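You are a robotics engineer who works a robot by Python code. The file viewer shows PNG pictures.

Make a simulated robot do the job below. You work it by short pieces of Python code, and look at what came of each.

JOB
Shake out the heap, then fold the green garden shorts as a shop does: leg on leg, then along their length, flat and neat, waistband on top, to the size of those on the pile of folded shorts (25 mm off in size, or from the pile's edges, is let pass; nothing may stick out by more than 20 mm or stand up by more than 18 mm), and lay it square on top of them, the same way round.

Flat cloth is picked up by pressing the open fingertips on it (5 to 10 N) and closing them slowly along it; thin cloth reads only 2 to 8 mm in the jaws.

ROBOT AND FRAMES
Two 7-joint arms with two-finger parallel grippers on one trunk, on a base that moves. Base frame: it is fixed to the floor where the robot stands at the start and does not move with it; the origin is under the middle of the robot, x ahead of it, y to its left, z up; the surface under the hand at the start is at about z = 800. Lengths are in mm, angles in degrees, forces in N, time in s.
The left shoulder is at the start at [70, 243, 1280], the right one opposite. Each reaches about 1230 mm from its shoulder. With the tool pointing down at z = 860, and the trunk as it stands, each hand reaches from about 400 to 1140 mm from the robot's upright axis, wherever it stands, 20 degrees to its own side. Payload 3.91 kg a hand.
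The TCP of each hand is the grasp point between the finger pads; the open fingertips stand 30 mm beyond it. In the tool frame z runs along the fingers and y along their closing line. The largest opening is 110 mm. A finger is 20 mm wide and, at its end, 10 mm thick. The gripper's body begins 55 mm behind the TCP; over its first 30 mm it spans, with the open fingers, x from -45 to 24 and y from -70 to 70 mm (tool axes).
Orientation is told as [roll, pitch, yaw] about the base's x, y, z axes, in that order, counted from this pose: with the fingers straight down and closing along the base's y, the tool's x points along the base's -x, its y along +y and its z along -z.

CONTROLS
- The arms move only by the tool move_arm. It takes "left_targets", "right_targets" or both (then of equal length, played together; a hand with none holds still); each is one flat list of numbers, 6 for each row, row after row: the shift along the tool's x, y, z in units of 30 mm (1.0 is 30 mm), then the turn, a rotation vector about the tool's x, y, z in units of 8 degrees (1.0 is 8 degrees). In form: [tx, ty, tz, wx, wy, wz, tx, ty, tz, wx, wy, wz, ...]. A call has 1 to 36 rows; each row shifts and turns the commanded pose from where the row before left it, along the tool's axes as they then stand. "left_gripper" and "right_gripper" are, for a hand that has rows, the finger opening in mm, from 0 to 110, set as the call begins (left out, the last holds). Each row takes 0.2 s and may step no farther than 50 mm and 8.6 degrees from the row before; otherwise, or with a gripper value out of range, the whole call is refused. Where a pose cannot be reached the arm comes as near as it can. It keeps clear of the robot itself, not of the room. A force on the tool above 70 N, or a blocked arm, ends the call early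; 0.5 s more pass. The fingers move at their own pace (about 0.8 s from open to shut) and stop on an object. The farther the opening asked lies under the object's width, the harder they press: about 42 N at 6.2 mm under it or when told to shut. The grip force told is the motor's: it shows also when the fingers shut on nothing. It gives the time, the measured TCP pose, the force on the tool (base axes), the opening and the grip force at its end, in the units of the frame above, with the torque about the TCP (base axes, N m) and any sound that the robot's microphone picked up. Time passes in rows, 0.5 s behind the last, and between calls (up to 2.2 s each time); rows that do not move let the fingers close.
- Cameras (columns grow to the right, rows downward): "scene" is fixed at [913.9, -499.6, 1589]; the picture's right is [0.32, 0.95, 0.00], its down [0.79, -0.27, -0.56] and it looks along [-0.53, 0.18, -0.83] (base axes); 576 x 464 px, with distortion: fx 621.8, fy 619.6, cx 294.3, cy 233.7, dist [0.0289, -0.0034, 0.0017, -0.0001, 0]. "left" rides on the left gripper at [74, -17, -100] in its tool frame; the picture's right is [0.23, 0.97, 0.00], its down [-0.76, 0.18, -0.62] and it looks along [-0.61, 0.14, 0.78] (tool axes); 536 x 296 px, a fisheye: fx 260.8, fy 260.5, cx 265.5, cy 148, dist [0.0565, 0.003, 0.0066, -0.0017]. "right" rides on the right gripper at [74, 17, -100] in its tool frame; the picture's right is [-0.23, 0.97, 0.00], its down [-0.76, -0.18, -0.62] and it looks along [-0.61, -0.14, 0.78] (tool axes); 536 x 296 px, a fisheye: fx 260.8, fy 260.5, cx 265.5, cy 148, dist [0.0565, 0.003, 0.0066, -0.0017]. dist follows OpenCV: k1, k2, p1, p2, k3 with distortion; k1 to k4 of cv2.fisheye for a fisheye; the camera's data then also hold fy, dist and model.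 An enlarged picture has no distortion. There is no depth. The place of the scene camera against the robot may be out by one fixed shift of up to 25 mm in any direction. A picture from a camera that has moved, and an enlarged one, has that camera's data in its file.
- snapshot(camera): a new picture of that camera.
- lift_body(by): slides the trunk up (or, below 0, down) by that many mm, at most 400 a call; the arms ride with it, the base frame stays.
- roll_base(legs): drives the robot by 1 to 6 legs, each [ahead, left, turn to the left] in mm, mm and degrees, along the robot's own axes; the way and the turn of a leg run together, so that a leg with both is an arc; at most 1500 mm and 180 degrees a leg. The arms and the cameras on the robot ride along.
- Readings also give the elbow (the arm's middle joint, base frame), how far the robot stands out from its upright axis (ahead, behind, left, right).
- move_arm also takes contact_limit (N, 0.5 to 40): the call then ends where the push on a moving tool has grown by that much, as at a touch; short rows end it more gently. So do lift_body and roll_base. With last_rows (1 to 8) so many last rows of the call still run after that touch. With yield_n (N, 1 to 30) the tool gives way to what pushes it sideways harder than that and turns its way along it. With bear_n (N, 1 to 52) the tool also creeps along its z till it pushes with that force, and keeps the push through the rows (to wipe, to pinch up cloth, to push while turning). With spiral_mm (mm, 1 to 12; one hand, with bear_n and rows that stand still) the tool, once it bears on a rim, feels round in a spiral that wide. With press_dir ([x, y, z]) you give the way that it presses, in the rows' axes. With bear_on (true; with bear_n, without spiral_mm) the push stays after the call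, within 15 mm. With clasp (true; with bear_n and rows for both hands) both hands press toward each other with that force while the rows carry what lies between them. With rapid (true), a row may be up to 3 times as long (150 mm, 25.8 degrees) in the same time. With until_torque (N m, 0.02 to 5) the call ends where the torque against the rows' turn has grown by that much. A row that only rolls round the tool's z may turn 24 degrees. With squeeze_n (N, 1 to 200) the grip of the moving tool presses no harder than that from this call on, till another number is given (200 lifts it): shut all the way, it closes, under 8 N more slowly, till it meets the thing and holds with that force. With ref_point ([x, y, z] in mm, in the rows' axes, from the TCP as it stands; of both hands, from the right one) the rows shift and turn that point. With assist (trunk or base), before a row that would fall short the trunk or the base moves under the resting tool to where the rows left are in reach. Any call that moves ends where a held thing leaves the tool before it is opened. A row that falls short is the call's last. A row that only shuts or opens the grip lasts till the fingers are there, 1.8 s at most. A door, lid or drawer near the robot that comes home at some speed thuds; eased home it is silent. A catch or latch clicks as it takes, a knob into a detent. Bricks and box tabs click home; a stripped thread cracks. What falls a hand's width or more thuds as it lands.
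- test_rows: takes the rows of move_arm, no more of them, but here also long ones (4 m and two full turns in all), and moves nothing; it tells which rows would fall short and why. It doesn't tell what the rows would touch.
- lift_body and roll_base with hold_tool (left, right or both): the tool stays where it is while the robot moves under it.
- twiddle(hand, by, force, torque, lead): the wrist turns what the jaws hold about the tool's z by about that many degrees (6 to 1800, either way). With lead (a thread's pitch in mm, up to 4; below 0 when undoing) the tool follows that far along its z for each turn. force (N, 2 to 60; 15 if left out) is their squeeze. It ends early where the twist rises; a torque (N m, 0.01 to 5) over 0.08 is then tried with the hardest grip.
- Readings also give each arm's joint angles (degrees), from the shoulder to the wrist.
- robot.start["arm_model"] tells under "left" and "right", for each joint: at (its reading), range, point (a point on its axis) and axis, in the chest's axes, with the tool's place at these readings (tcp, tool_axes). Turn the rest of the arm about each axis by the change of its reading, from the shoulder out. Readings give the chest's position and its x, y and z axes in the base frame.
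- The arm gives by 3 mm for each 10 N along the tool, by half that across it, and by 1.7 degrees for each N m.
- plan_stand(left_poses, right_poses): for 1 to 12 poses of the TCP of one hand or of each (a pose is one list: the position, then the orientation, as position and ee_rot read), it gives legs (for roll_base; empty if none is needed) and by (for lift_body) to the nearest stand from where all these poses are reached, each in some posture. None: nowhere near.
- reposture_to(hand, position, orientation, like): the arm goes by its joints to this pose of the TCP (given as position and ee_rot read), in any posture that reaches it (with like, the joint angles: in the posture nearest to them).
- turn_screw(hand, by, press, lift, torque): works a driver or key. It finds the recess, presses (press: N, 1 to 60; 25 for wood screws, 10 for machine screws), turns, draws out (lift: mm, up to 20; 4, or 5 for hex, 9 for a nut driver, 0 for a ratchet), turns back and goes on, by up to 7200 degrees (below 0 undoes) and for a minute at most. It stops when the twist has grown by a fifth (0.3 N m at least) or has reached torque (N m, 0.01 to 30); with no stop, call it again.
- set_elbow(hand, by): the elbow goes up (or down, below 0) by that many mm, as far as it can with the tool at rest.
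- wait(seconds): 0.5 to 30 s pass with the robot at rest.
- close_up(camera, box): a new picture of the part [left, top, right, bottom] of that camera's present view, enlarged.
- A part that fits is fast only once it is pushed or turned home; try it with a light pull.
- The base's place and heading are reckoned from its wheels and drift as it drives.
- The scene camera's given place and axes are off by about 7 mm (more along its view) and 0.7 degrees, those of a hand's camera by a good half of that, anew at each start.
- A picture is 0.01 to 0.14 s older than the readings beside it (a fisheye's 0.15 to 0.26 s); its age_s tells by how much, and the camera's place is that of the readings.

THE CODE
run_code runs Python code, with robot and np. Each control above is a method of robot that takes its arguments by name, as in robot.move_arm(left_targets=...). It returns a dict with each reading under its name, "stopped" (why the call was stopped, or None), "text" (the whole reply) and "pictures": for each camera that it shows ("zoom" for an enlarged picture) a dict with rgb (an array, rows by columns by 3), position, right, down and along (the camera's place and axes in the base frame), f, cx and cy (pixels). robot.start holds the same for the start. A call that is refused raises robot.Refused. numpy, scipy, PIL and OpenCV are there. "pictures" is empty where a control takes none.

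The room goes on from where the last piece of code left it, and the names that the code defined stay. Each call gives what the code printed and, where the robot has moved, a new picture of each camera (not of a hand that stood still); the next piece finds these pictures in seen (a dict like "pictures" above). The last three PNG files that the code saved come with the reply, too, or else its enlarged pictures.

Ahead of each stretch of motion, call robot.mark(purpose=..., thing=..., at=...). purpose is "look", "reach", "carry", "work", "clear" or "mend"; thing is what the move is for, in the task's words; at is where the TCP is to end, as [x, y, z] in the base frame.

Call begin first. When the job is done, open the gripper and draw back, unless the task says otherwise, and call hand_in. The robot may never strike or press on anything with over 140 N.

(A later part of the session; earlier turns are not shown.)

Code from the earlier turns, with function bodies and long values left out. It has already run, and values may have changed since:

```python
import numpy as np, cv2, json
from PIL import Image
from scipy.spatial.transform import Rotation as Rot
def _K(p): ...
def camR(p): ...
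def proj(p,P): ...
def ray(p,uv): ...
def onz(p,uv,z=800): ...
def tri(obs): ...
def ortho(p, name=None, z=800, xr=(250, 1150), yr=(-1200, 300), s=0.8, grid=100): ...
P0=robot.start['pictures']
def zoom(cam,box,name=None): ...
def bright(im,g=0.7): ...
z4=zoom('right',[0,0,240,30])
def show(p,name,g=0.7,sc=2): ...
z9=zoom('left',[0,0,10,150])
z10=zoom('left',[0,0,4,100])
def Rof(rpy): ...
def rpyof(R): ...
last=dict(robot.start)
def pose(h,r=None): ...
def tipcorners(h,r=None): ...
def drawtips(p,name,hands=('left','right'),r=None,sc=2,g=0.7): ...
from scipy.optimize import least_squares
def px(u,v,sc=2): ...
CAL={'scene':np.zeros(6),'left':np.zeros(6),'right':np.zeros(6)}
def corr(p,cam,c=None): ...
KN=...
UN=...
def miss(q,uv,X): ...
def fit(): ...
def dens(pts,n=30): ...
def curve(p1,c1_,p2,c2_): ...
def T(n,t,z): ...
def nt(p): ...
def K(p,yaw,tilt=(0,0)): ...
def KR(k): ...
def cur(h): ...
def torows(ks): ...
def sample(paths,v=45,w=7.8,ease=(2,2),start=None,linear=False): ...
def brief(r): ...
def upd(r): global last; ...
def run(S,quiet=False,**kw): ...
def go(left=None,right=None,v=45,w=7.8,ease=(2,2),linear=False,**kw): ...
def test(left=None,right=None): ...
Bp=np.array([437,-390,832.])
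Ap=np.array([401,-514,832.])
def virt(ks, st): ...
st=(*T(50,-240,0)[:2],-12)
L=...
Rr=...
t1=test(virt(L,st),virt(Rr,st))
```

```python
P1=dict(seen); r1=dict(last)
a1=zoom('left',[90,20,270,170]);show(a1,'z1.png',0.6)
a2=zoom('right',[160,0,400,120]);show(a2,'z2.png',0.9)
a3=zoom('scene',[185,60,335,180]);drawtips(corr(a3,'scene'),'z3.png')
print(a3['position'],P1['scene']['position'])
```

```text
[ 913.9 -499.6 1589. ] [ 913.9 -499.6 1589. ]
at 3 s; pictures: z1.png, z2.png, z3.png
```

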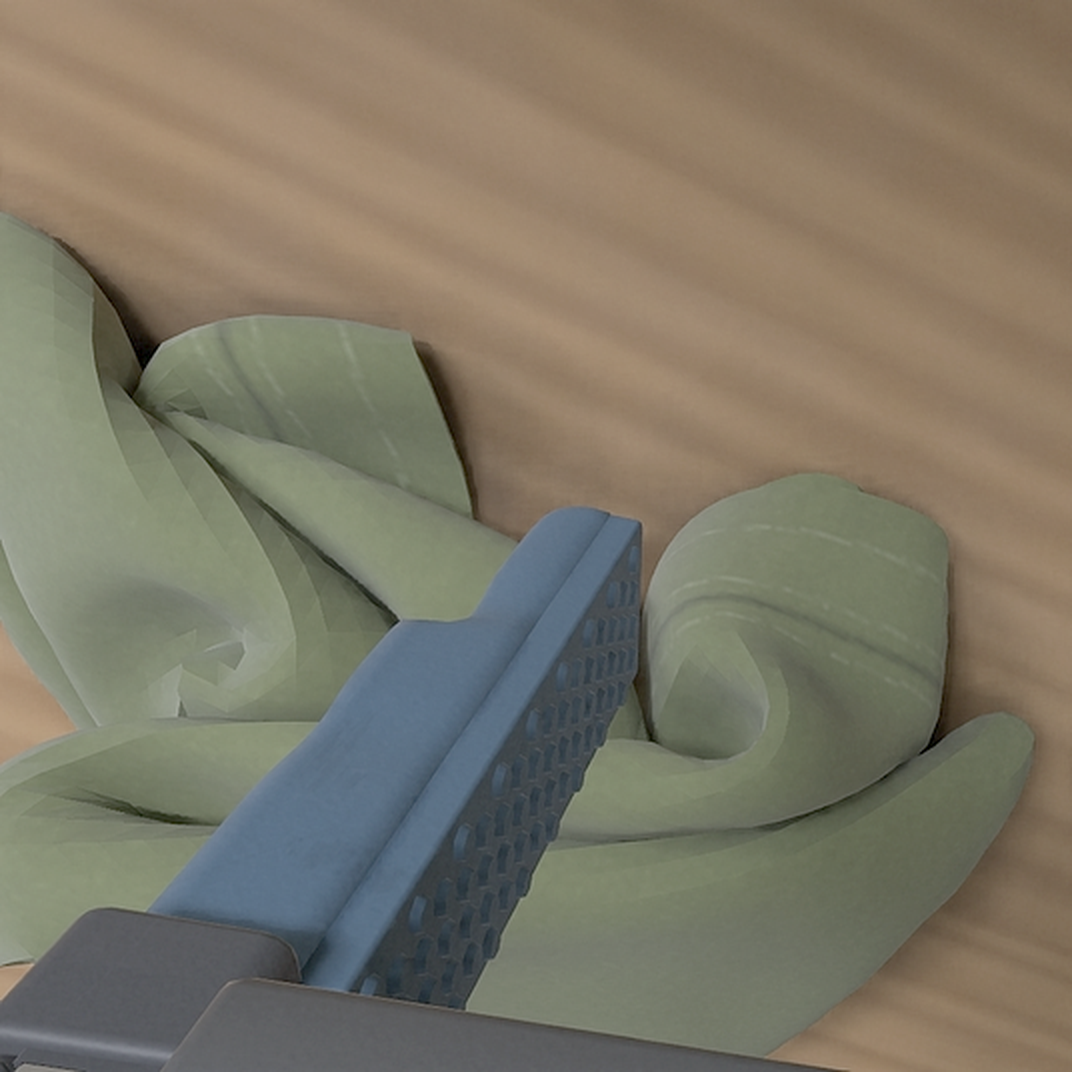

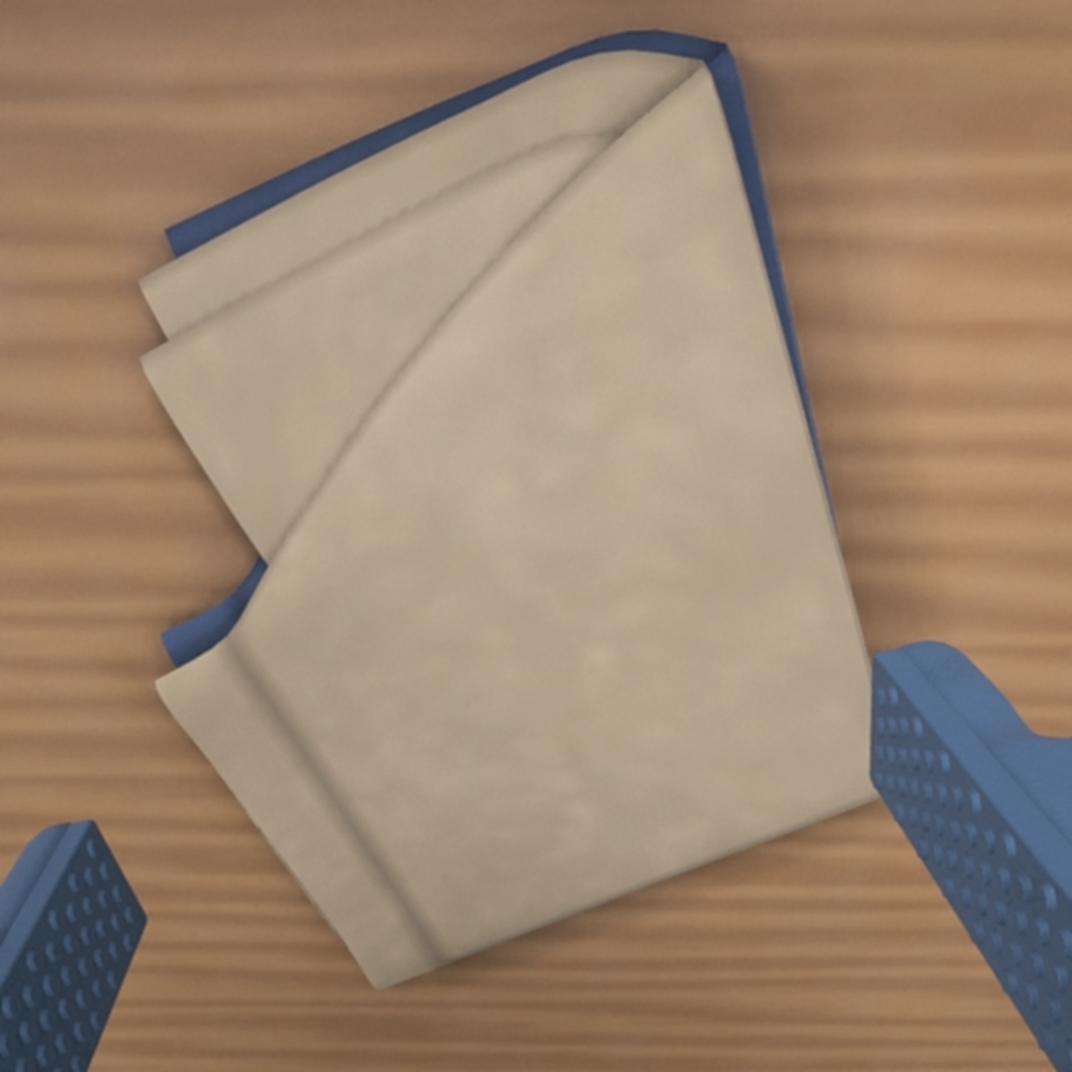

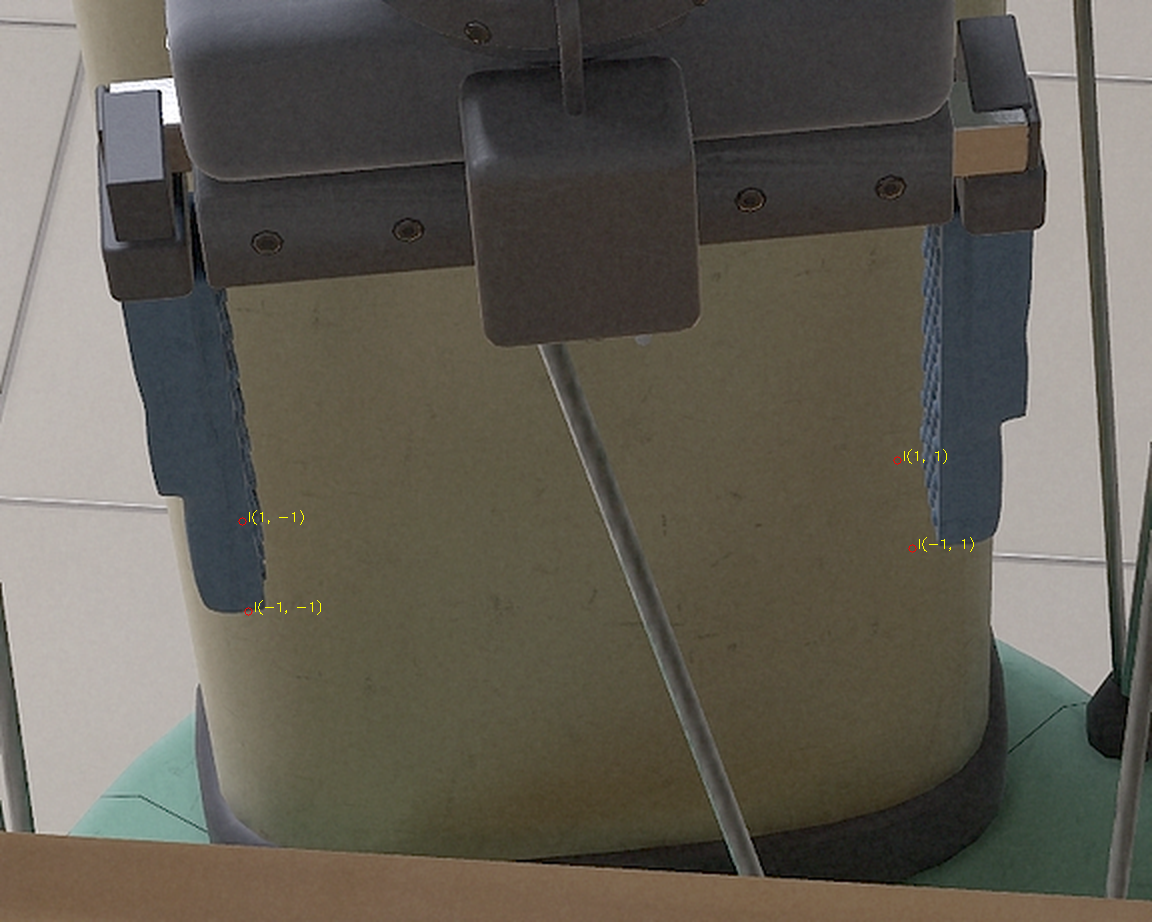

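```python
# observations carry a stand number; the world frame is that of the latest stand
ODO={0:np.zeros(3)}; STAND=1
def odoT(o,X):
    c=np.array([400,-500,0.]);return Rot.from_euler('z',o[2],degrees=True).apply(np.asarray(X,float)-c)+c+[o[0],o[1],0]
def corr2(p,cam,stand,C=None,O=None):
    C=C or CAL;O=O or ODO
    q=corr(p,cam,C[cam])
    if cam!='scene' and stand!=STAND:
        o=O[stand];Rz=Rot.from_euler('z',o[2],degrees=True)
        q['position']=odoT(o,q['position'])
        for k in('right','down','along'): q[k]=Rz.apply(q[k])
    return q
KN=[(c,p,uv,X,0) for c,p,uv,X in KN]
UN={n:[(c,p,uv,0) for c,p,uv in v] for n,v in UN.items()}
t1_=tipcorners('left',r1)
KN+=[('scene',a3,px(263,608),t1_[-1,-1],1),('scene',a3,px(938,545),t1_[-1,1],1)]
UN['A'].append(('left',a1,px(412,334),1))
UN['B']=[('left',z10,px(565,125),0),('left',a1,px(946,540),1)]
UN['pWfar']=[('right',z4,px(418,932),0),('right',a2,px(378,988),1)]
UN['pWnear']=[('right',z4,px(75,598),0),('right',a2,px(157,683),1)]
UN['pWblue']=[('right',z4,px(96,560),0),('right',a2,px(162,636),1)]
UN['pFnear']=[('right',z4,px(340,88),0),('right',a2,px(706,63),1)]
UN['pFblue']=[('right',z4,px(408,96),0),('right',a2,px(726,44),1)]
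ZK={}
def fit(verbose=False):
    global PTS
    names=list(UN);X0=[tri([(corr2(p,c,s_),uv) for c,p,uv,s_ in UN[n]])[0] for n in names]
    so=[k for k in ODO if k!=STAND];m=18+3*len(so)
    def un(x): return {'scene':x[:6],'left':x[6:12],'right':x[12:18]},{k:x[18+3*i:21+3*i] for i,k in enumerate(so)}
    def f(x):
        C,O=un(x);res=[]
        for c,p,uv,X,s_ in KN: res+=list(miss(corr2(p,c,s_,C,O),uv,X if s_==STAND else odoT(O[s_],X))/(0.5 if c!='scene' else 1.0))
        for i,n in enumerate(names):
            X=x[m+3*i:m+3+3*i]
            for c,p,uv,s_ in UN[n]: res+=list(miss(corr2(p,c,s_,C,O),uv,X)/1.0)
            if n in ZK: res.append((X[2]-ZK[n][0])/ZK[n][1])
        res+=list(x[:3]/15)+list(x[3:6]/0.5)
        for k in(6,12): res+=list(x[k:k+3]/4)+list(x[k+3:k+6]/0.35)
        for k in so: res+=list(O[k]/[10,10,1])
        return np.array(res)
    r=least_squares(f,np.r_[CAL['scene'],CAL['left'],CAL['right'],np.ravel([ODO[k] for k in so]),np.ravel(X0)])
    C,O=un(r.x);CAL.update(C);ODO.update(O)
    print({k:v.round(2) for k,v in CAL.items()},{k:v.round(2) for k,v in ODO.items()},'cost',round(r.cost,1))
    PTS={n:r.x[m+3*i:m+3+3*i].round(1) for i,n in enumerate(names)};print(PTS)
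    if verbose: print(r.fun.round(1))
fit(True)
A2=corr(a2,'right')
ortho(A2,'z1.png',z=PTS['pFnear'][2],xr=(180,600),yr=(-1160,-760),s=2.5,grid=50)
ortho(corr(a1,'left'),'z2.png',z=812,xr=(350,540),yr=(-600,-330),s=4,grid=20);
```

```text
{'scene': array([ 6.67, 12.97, 26.8 ,  0.68,  0.1 , -0.38]), 'left': array([-7.25, -2.64, -0.32, -0.13,  0.24, -0.01]), 'right': array([-2.34, -4.76,  7.33, -0.07, -0.13, -0.02])} {0: array([-0.7 , -3.61, -0.09])} cost 16.3
{'hemfar': array([ 637. , -512.7,  806.6]), 'hemr': array([ 527.3, -617.8,  804.6]), 'A': array([ 390.8, -504.3,  810.1]), 'crease': array([ 482.8, -567.4,  913. ]), 'B': array([ 442.2, -389.5,  797.2]), 'pWfar': array([  541.3, -1087.2,   821.5]), 'pWnear': array([  351.4, -1091. ,   819.5]), 'pWblue': array([  339. , -1084.1,   803.4]), 'pFnear': array([ 258.4, -826.3,  822.2]), 'pFblue': array([ 257.5, -815.9,  803.4])}
[-0.6 -0.2 -0.4  0.8 -0.6  0.4 -0.9  0.1 -0.5  0.8  0.7  0.1 -0.6 -0.
 -0.3  0.9  0.2  0.5 -1.3  0.  -0.6  1.1 -0.5  0.5 -0.3 -0.3  0.3  0.5
  0.9  0.3 -0.6 -0.5 -0.   0.1 -0.3 -0.4  0.3  1.  -0.1 -0.3 -0.7  0.
  0.3 -0.6 -0.1  0.1  0.8  0.2 -0.5 -0.2 -0.1 -0.1  0.5 -0.1  0.1 -0.5
  0.1 -0.  -0.4  0.  -0.3  0.1  0.   0.3  0.3 -0.1 -0.1  0.3  0.   0.1
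 -0.3 -0.   0.4 -0.1  0.2 -0.4  0.1 -0.2  0.  -0.   0.  -0.   0.  -0.
 -0.1  0.  -0.   0.1 -0.   0.   0.1 -0.1  0.  -0.1  0.1 -0.  -0.   0.
  0.   0.  -0.  -0.  -0.1  0.   0.   0.1 -0.  -0.   0.4  0.9  1.8  1.4
  0.2 -0.8 -1.8 -0.7 -0.1 -0.4  0.7 -0.  -0.6 -1.2  1.8 -0.2 -0.4 -0.
 -0.1 -0.4 -0.1]
at 3 s; pictures: z1.png, z2.png
```

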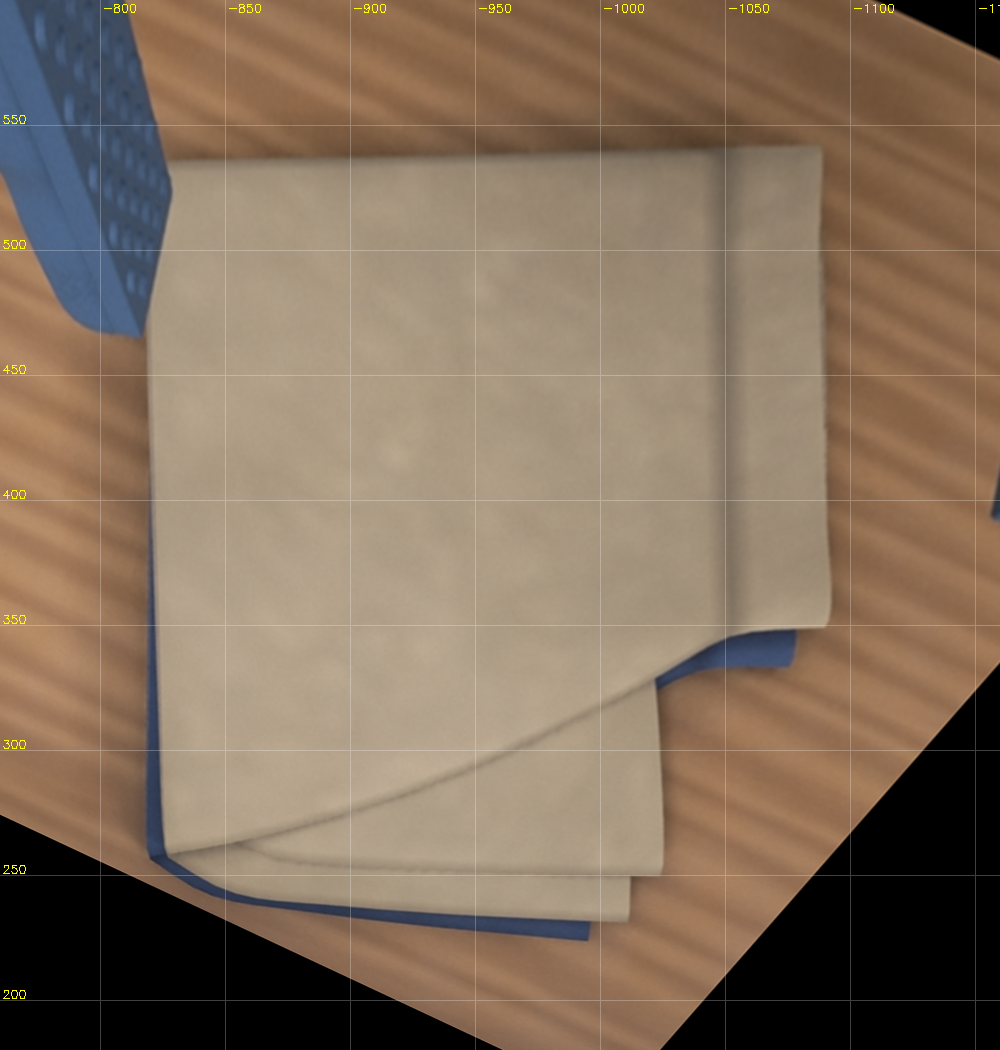

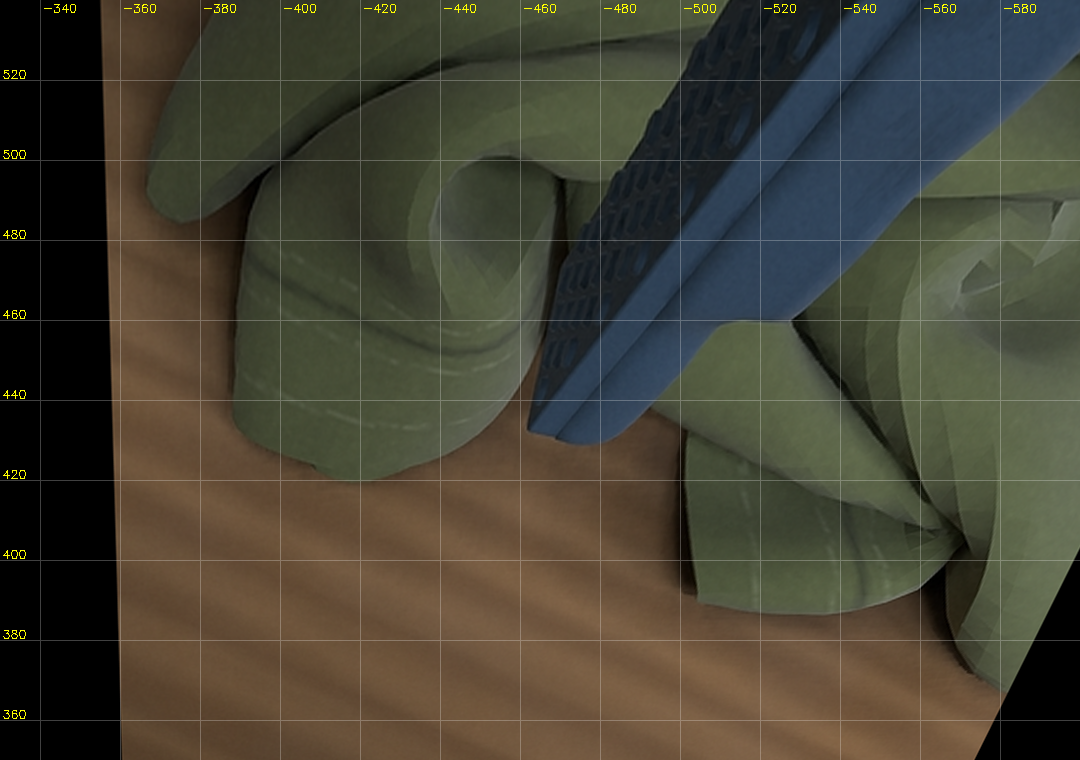

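```python
a4=zoom('left',[195,60,265,130]);
im=a4['rgb'].astype(float);im=np.clip((im-np.percentile(im,1))/(np.percentile(im,99)-np.percentile(im,1)),0,1)
Image.fromarray((255*im**0.8).astype(np.uint8)).resize((1072,1072),Image.LANCZOS).save('z1.png')
a5=zoom('right',[440,0,536,110]);show(a5,'z2.png')
a6=zoom('left',[95,35,165,105]);
im=a6['rgb'].astype(float);im=np.clip((im-np.percentile(im,1))/(np.percentile(im,99)-np.percentile(im,1)),0,1)
Image.fromarray((255*im**0.8).astype(np.uint8)).resize((1072,1072),Image.LANCZOS).save('z3.png')
```

```text
at 3 s; pictures: z1.png, z2.png, z3.png
```

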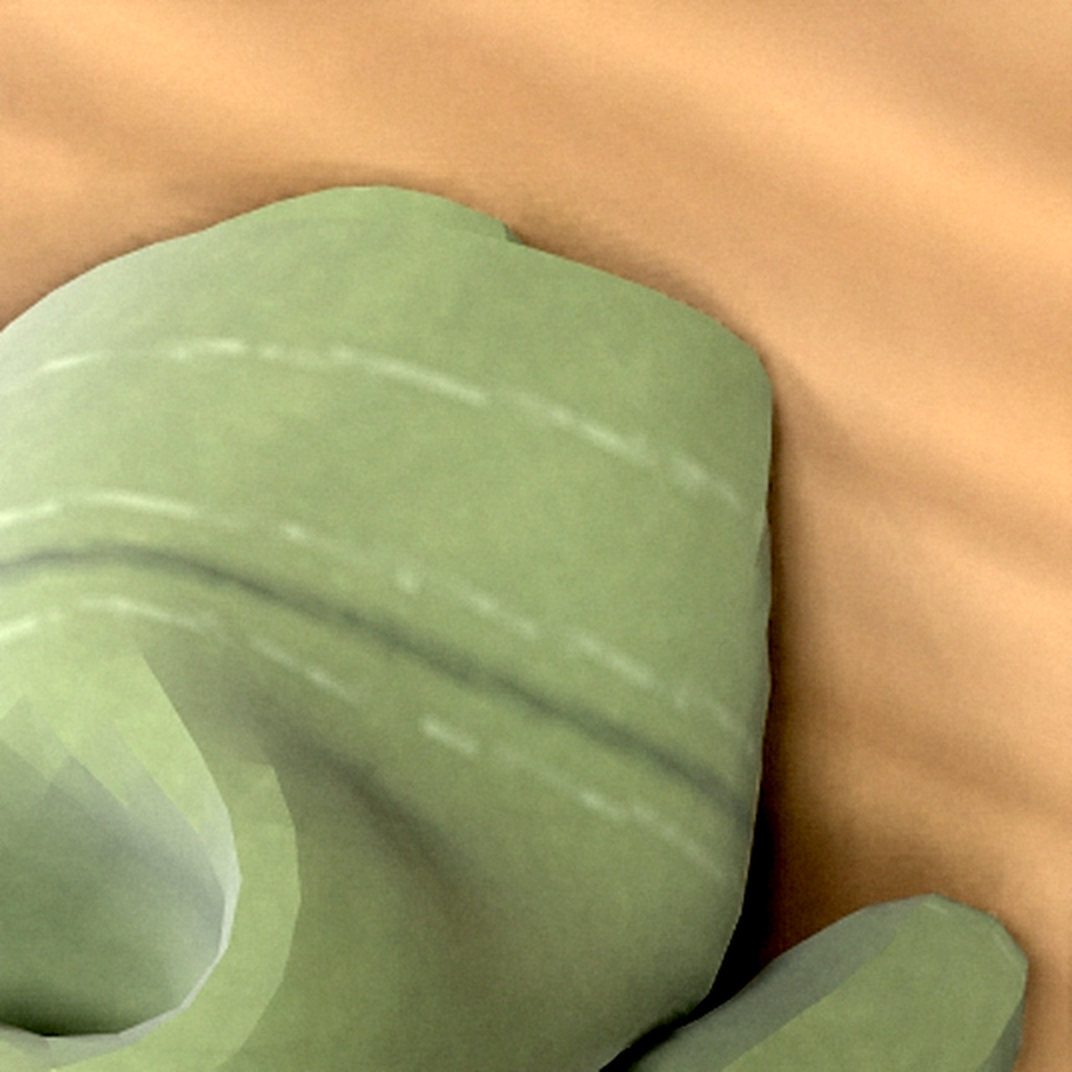

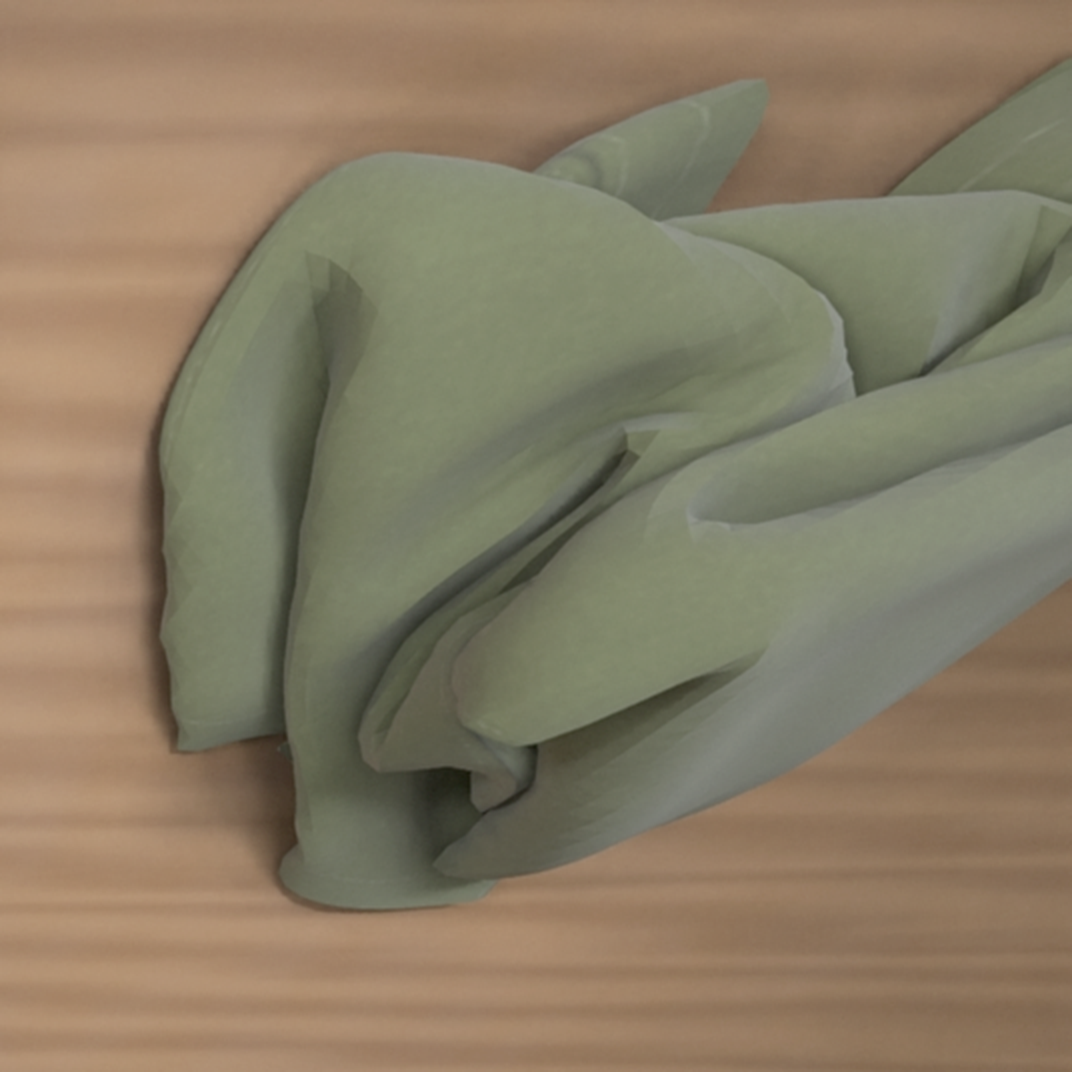

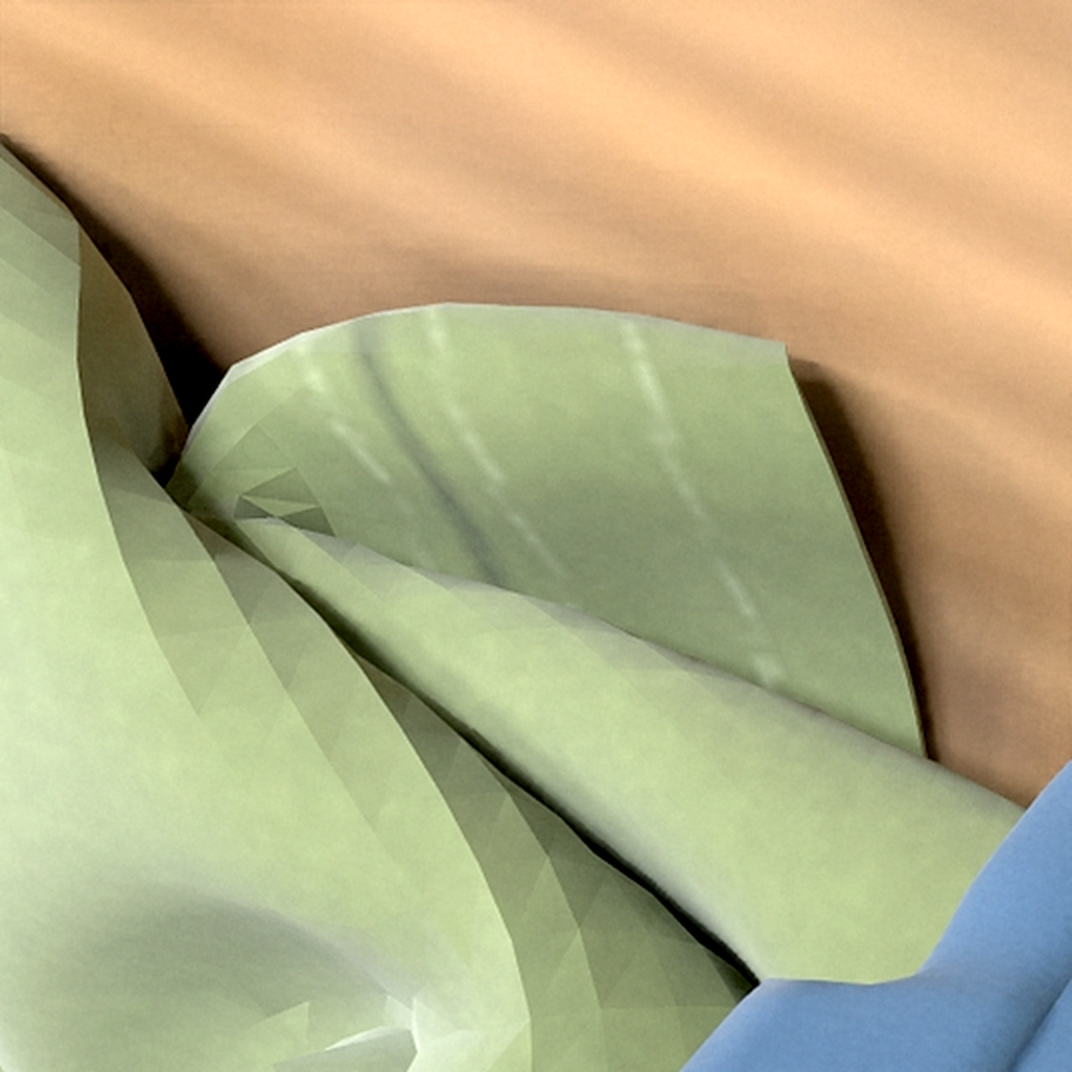

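```python
robot.mark(purpose='reach',thing='waistband corners of the green shorts',at=[440,-397,890])
r=go(left=[K([425,-388,965],-8),K([440,-397,895],-6)],right=[K([365,-790,1085],-100),K([400,-660,1020],-180)],left_gripper=40,right_gripper=50)
b1=zoom('left',[190,40,350,200]);drawtips(corr(b1,'left'),'z1.png',['left'],g=0.6)
```

```text
rows 24
t 9.1 stopped: None
  left [438.6, -395.6, 895.9] [0.1, 0.0, -6.2] F [-0.1, -0.1, 0.3] w 39.7 grip 0.0 q [105.8, 13.6, -129.4, 125.2, -98.3, 52.4, -64.9] elb [600.0, -35.0, 1400.0]
  right [399.0, -658.3, 1021.3] [0.1, 0.0, -179.9] F [0.2, 0.0, 0.0] w 50.5 grip 0.1 q [49.5, 67.9, -53.3, 137.2, -101.5, 99.2, 51.4] elb [54.0, -1016.0, 1144.0]
   ["left joints allow a turn about the tool's z of: [110.0, -240.0]", "right joints allow a turn about the tool's z of: [120.0, -220.0]"]
at 9 s; pictures: scene, right, left, z1.png
```

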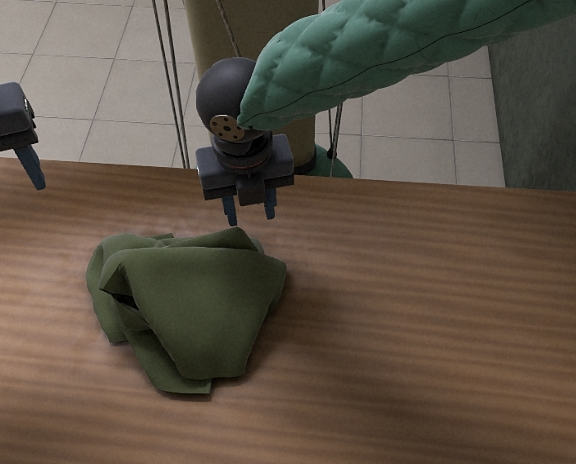

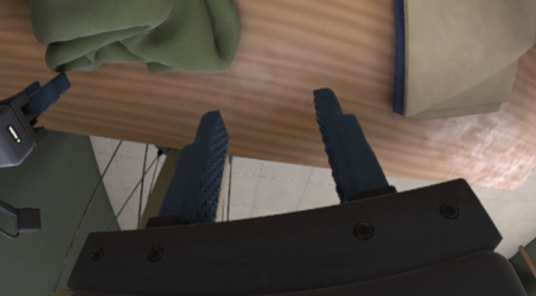

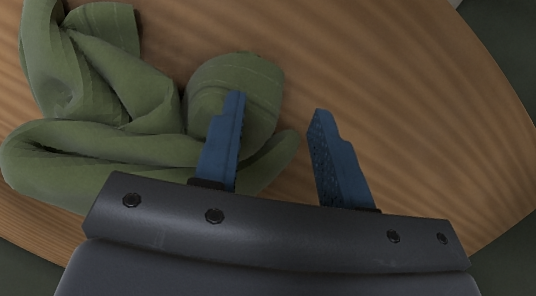

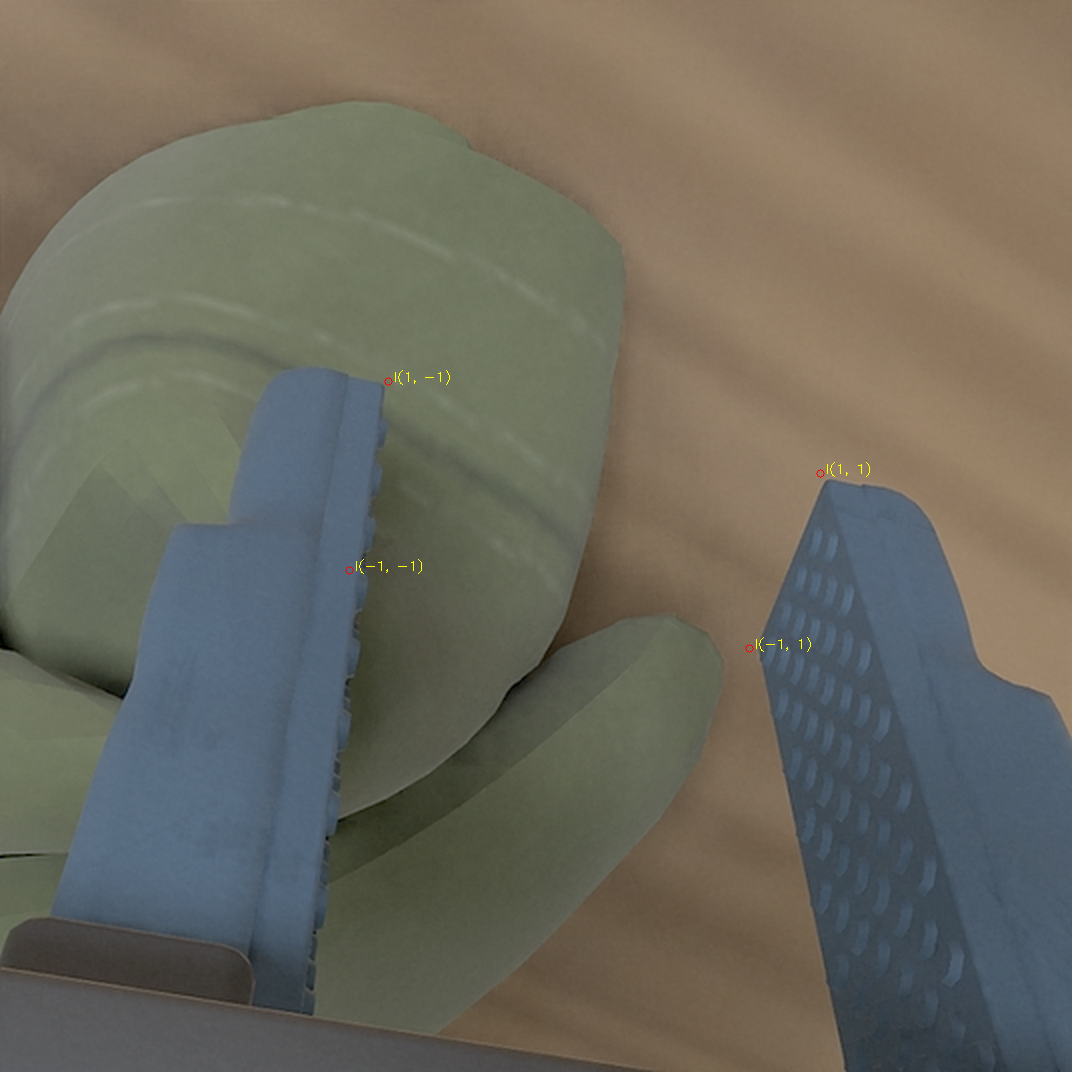

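```python
B1=corr(b1,'left')
print(tri([(B1,px(622,250)),(corr2(z10,'left',0),px(565,125))]),tri([(B1,px(572,550)),(corr2(z9,'left',0),px(545,305))]))
def still(hands,n,**kw):
    r=upd(robot.move_arm(**{h+'_targets':[0.]*(6*n) for h in hands},**kw));brief(r);return r
r=go(left=[K([444,-399,842],-6)],v=14,ease=(1,1))
r=still(['left'],10,bear_n=7)
b2=zoom('left',[190,40,350,200]);drawtips(corr(b2,'left'),'z1.png',['left'],g=0.6)
```

```text
(array([ 440.3, -387.8,  797.8]), [1.3, 1.3]) (array([ 476.7, -389.4,  811.6]), [1.4, 1.4])
rows 5
t 10.6 stopped: None
  left [444.3, -399.0, 842.4] [-0.3, 0.2, -5.6] F [0.2, -0.1, 0.2] w 39.7 grip 0.1 q [98.6, 14.4, -129.0, 121.7, -104.0, 54.1, -64.5] elb [612.0, -30.0, 1335.0]
  right [398.9, -658.8, 1021.2] [0.1, 0.0, -179.9] F [-0.5, 0.1, -0.1] w 50.5 grip 0.1 q [49.4, 68.0, -53.3, 137.2, -101.6, 99.1, 51.3] elb [54.0, -1017.0, 1145.0]
   ["left joints allow a turn about the tool's z of: [110.0, -250.0]"]
t 12.8 stopped: None
  left [444.2, -398.9, 834.2] [-0.6, 0.1, -5.6] F [1.6, 0.2, 9.4] w 39.7 grip 0.0 q [97.8, 14.3, -129.3, 121.3, -105.0, 53.7, -64.2] elb [612.0, -30.0, 1328.0]
  right [398.9, -658.3, 1021.2] [0.1, 0.0, -179.9] F [-0.1, -0.1, 0.2] w 50.5 grip 0.0 q [49.4, 67.9, -53.4, 137.1, -101.6, 99.1, 51.3] elb [54.0, -1016.0, 1145.0]
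   ["left joints allow a turn about the tool's z of: [110.0, -270.0]"]
at 13 s; pictures: scene, left, z1.png
```

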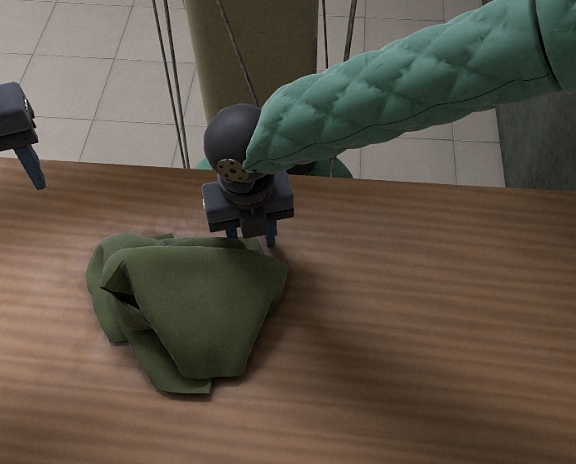

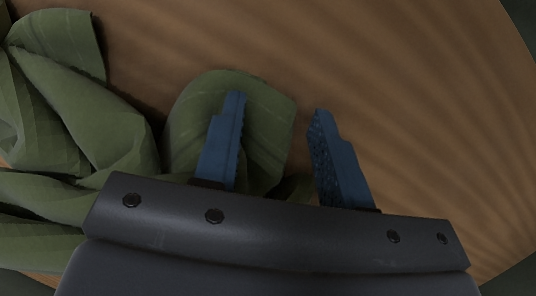

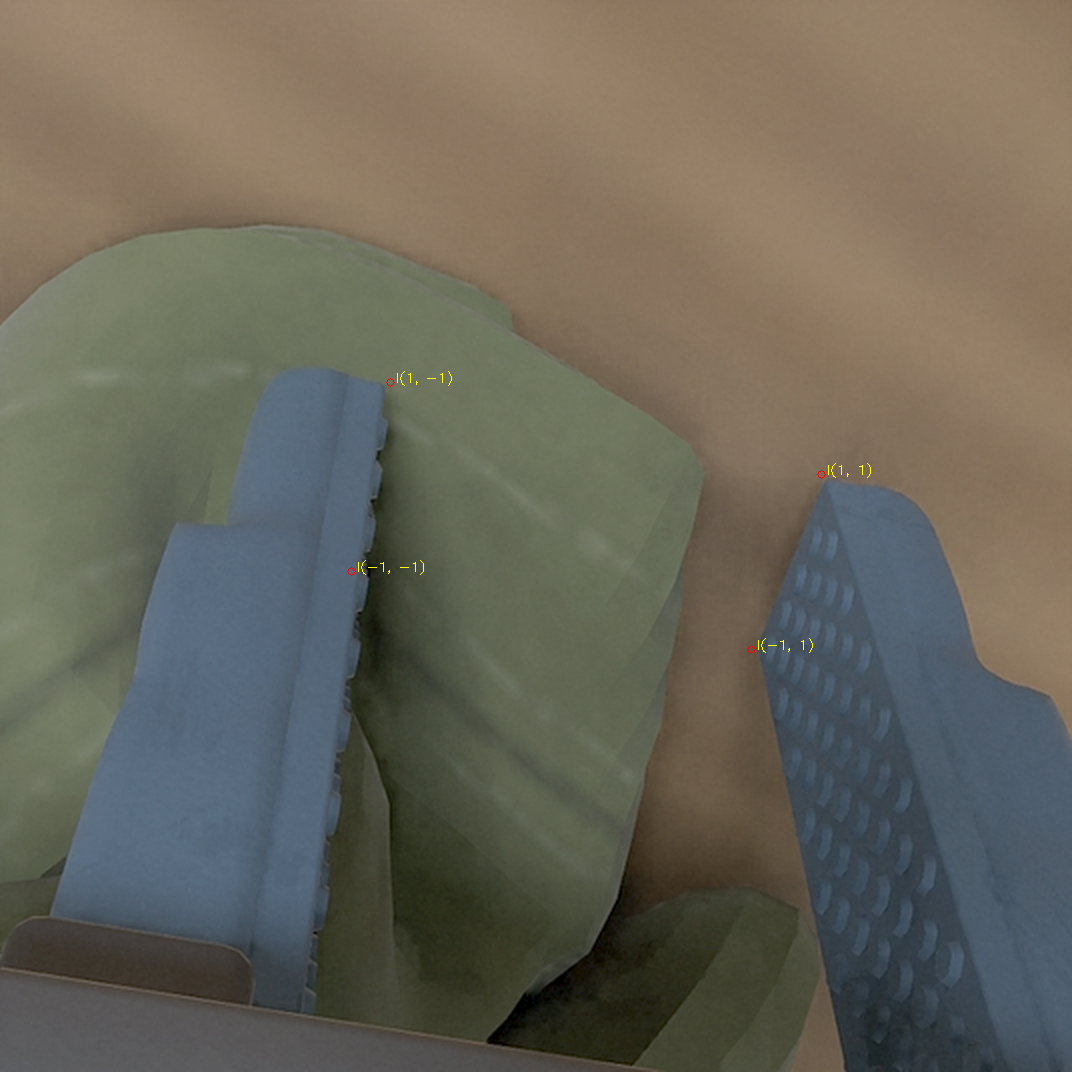

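```python
from scipy.ndimage import gaussian_filter
P2=dict(seen)
def sweep(p,q,xr,yr,zs):
    o=[]
    for z in zs:
        a=ortho(p,z=z,xr=xr,yr=yr,s=1,grid=0).astype(float).mean(2);b=ortho(q,z=z,xr=xr,yr=yr,s=1,grid=0).astype(float).mean(2)
        a=np.log(a+5);b=np.log(b+5)
        a=gaussian_filter(a,1.2)-gaussian_filter(a,7);b=gaussian_filter(b,1.2)-gaussian_filter(b,7)
        o.append(np.corrcoef(a.ravel(),b.ravel())[0,1])
    i=int(np.argmax(o));return zs[i],round(o[i],2)
zs=np.arange(770,815,1.)
Ln=corr(P2['left'],'left')
for xr,yr in(((390,440),(-370,-300)),((375,415),(-470,-400))):
    print(sweep(Ln,corr(P1['left'],'left'),xr,yr,zs),sweep(Ln,corr(P1['scene'],'scene'),xr,yr,zs),sweep(corr(P1['left'],'left'),corr(P1['scene'],'scene'),xr,yr,zs))
print(sweep(corr2(P0['right'],'right',0),corr(P1['right'],'right'),(570,640),(-1100,-900),zs))
print(sweep(corr(P1['left'],'left'),corr(P1['scene'],'scene'),(440,520),(-300,-200),zs))
B2=corr(b2,'left')
print(onz(B2,[px(700,455),px(512,325),px(828,482),px(762,655)],798).round(1))
```

```text
(np.float64(802.0), np.float64(0.95)) (np.float64(800.0), np.float64(0.88)) (np.float64(801.0), np.float64(0.89))
(np.float64(785.0), np.float64(0.16)) (np.float64(789.0), np.float64(0.22)) (np.float64(801.0), np.float64(0.4))
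(np.float64(797.0), np.float64(0.97))
(np.float64(801.0), np.float64(0.62))
[[ 438.9 -388.6  798. ]
 [ 428.4 -407.9  798. ]
 [ 440.  -376.   798. ]
 [ 460.6 -377.6  798. ]]
at 13 s; pictures: none, as the robot has not moved
```

```python
r=still(['left'],6,bear_n=7,left_gripper=0,squeeze_n=40)
b3=zoom('left',[190,40,350,200]);show(b3,'z1.png',0.6)
```

```text
t 14.5 stopped: None
  left [444.1, -399.5, 835.2] [-0.2, -0.1, -5.6] F [1.3, -1.2, 8.6] w 4.3 grip 42.1 q [98.0, 14.1, -129.3, 121.3, -104.9, 54.1, -64.0] elb [612.0, -33.0, 1329.0]
  right [399.0, -658.2, 1021.3] [0.1, 0.0, -179.9] F [0.0, 0.0, -0.1] w 50.5 grip 0.1 q [49.4, 67.9, -53.4, 137.1, -101.6, 99.1, 51.3] elb [55.0, -1016.0, 1145.0]
   ["left joints allow a turn about the tool's z of: [110.0, -270.0]"]
at 15 s; pictures: scene, left, z1.png
```

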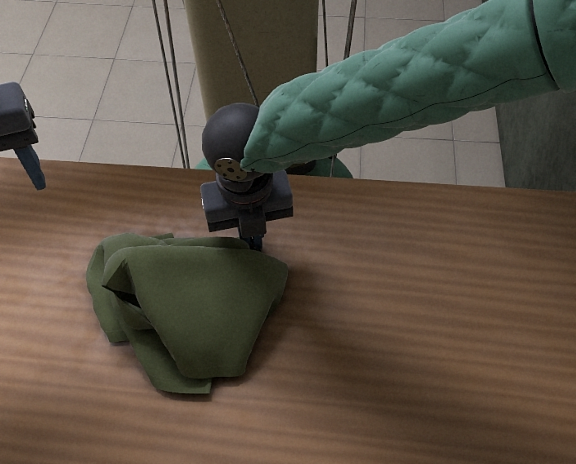

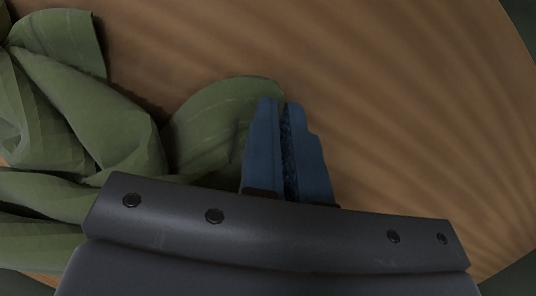

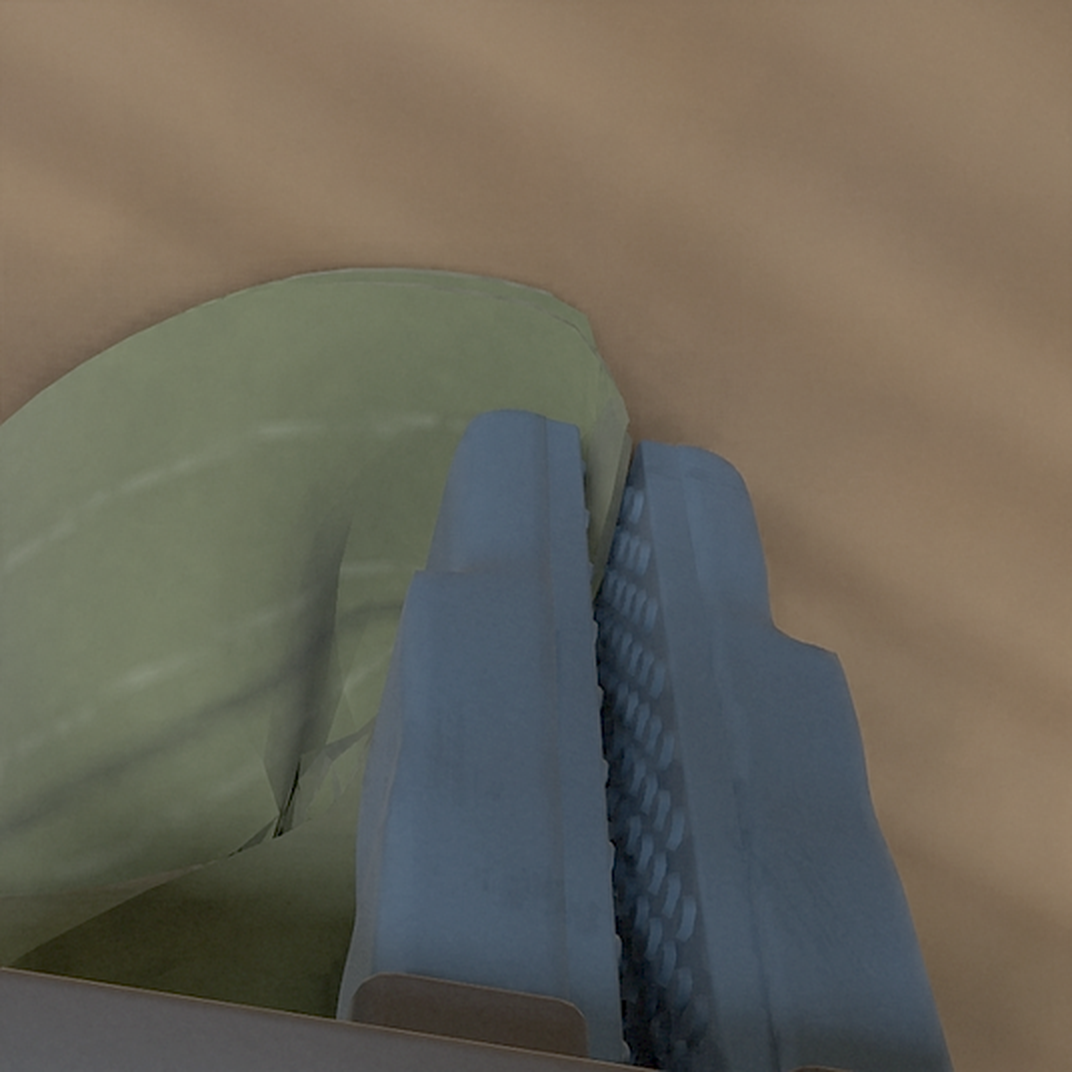

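```python
robot.mark(purpose='reach',thing='second waistband corner of the green shorts',at=[400,-522,895])
r=go(left=[K([442,-385,865],-4),K([438,-315,885],0)],right=[K([398,-570,975],-180),K([399,-522,900],-180)],v=25)
b4=zoom('left',[170,30,370,230]);show(b4,'z1.png',0.6)
b5=zoom('right',[180,20,370,210]);drawtips(corr(b5,'right'),'z2.png',['right'],g=0.6)
```

```text
rows 10
t 17.2 stopped: None
  left [438.3, -315.0, 883.0] [0.0, 0.2, -0.2] F [0.1, -1.1, -0.6] w 4.1 grip 41.7 q [100.3, 25.6, -128.2, 130.8, -106.4, 58.6, -61.4] elb [601.0, 76.0, 1346.0]
  right [398.8, -522.2, 899.6] [0.0, 0.0, -179.9] F [0.1, 0.1, 0.3] w 50.5 grip 0.1 q [43.1, 51.6, -64.4, 136.2, -119.3, 100.0, 63.2] elb [140.0, -946.0, 1026.0]
   ["left joints allow a turn about the tool's z of: [110.0, -260.0]", "right joints allow a turn about the tool's z of: [120.0, -240.0]"]
at 18 s; pictures: scene, right, left, z1.png, z2.png
```

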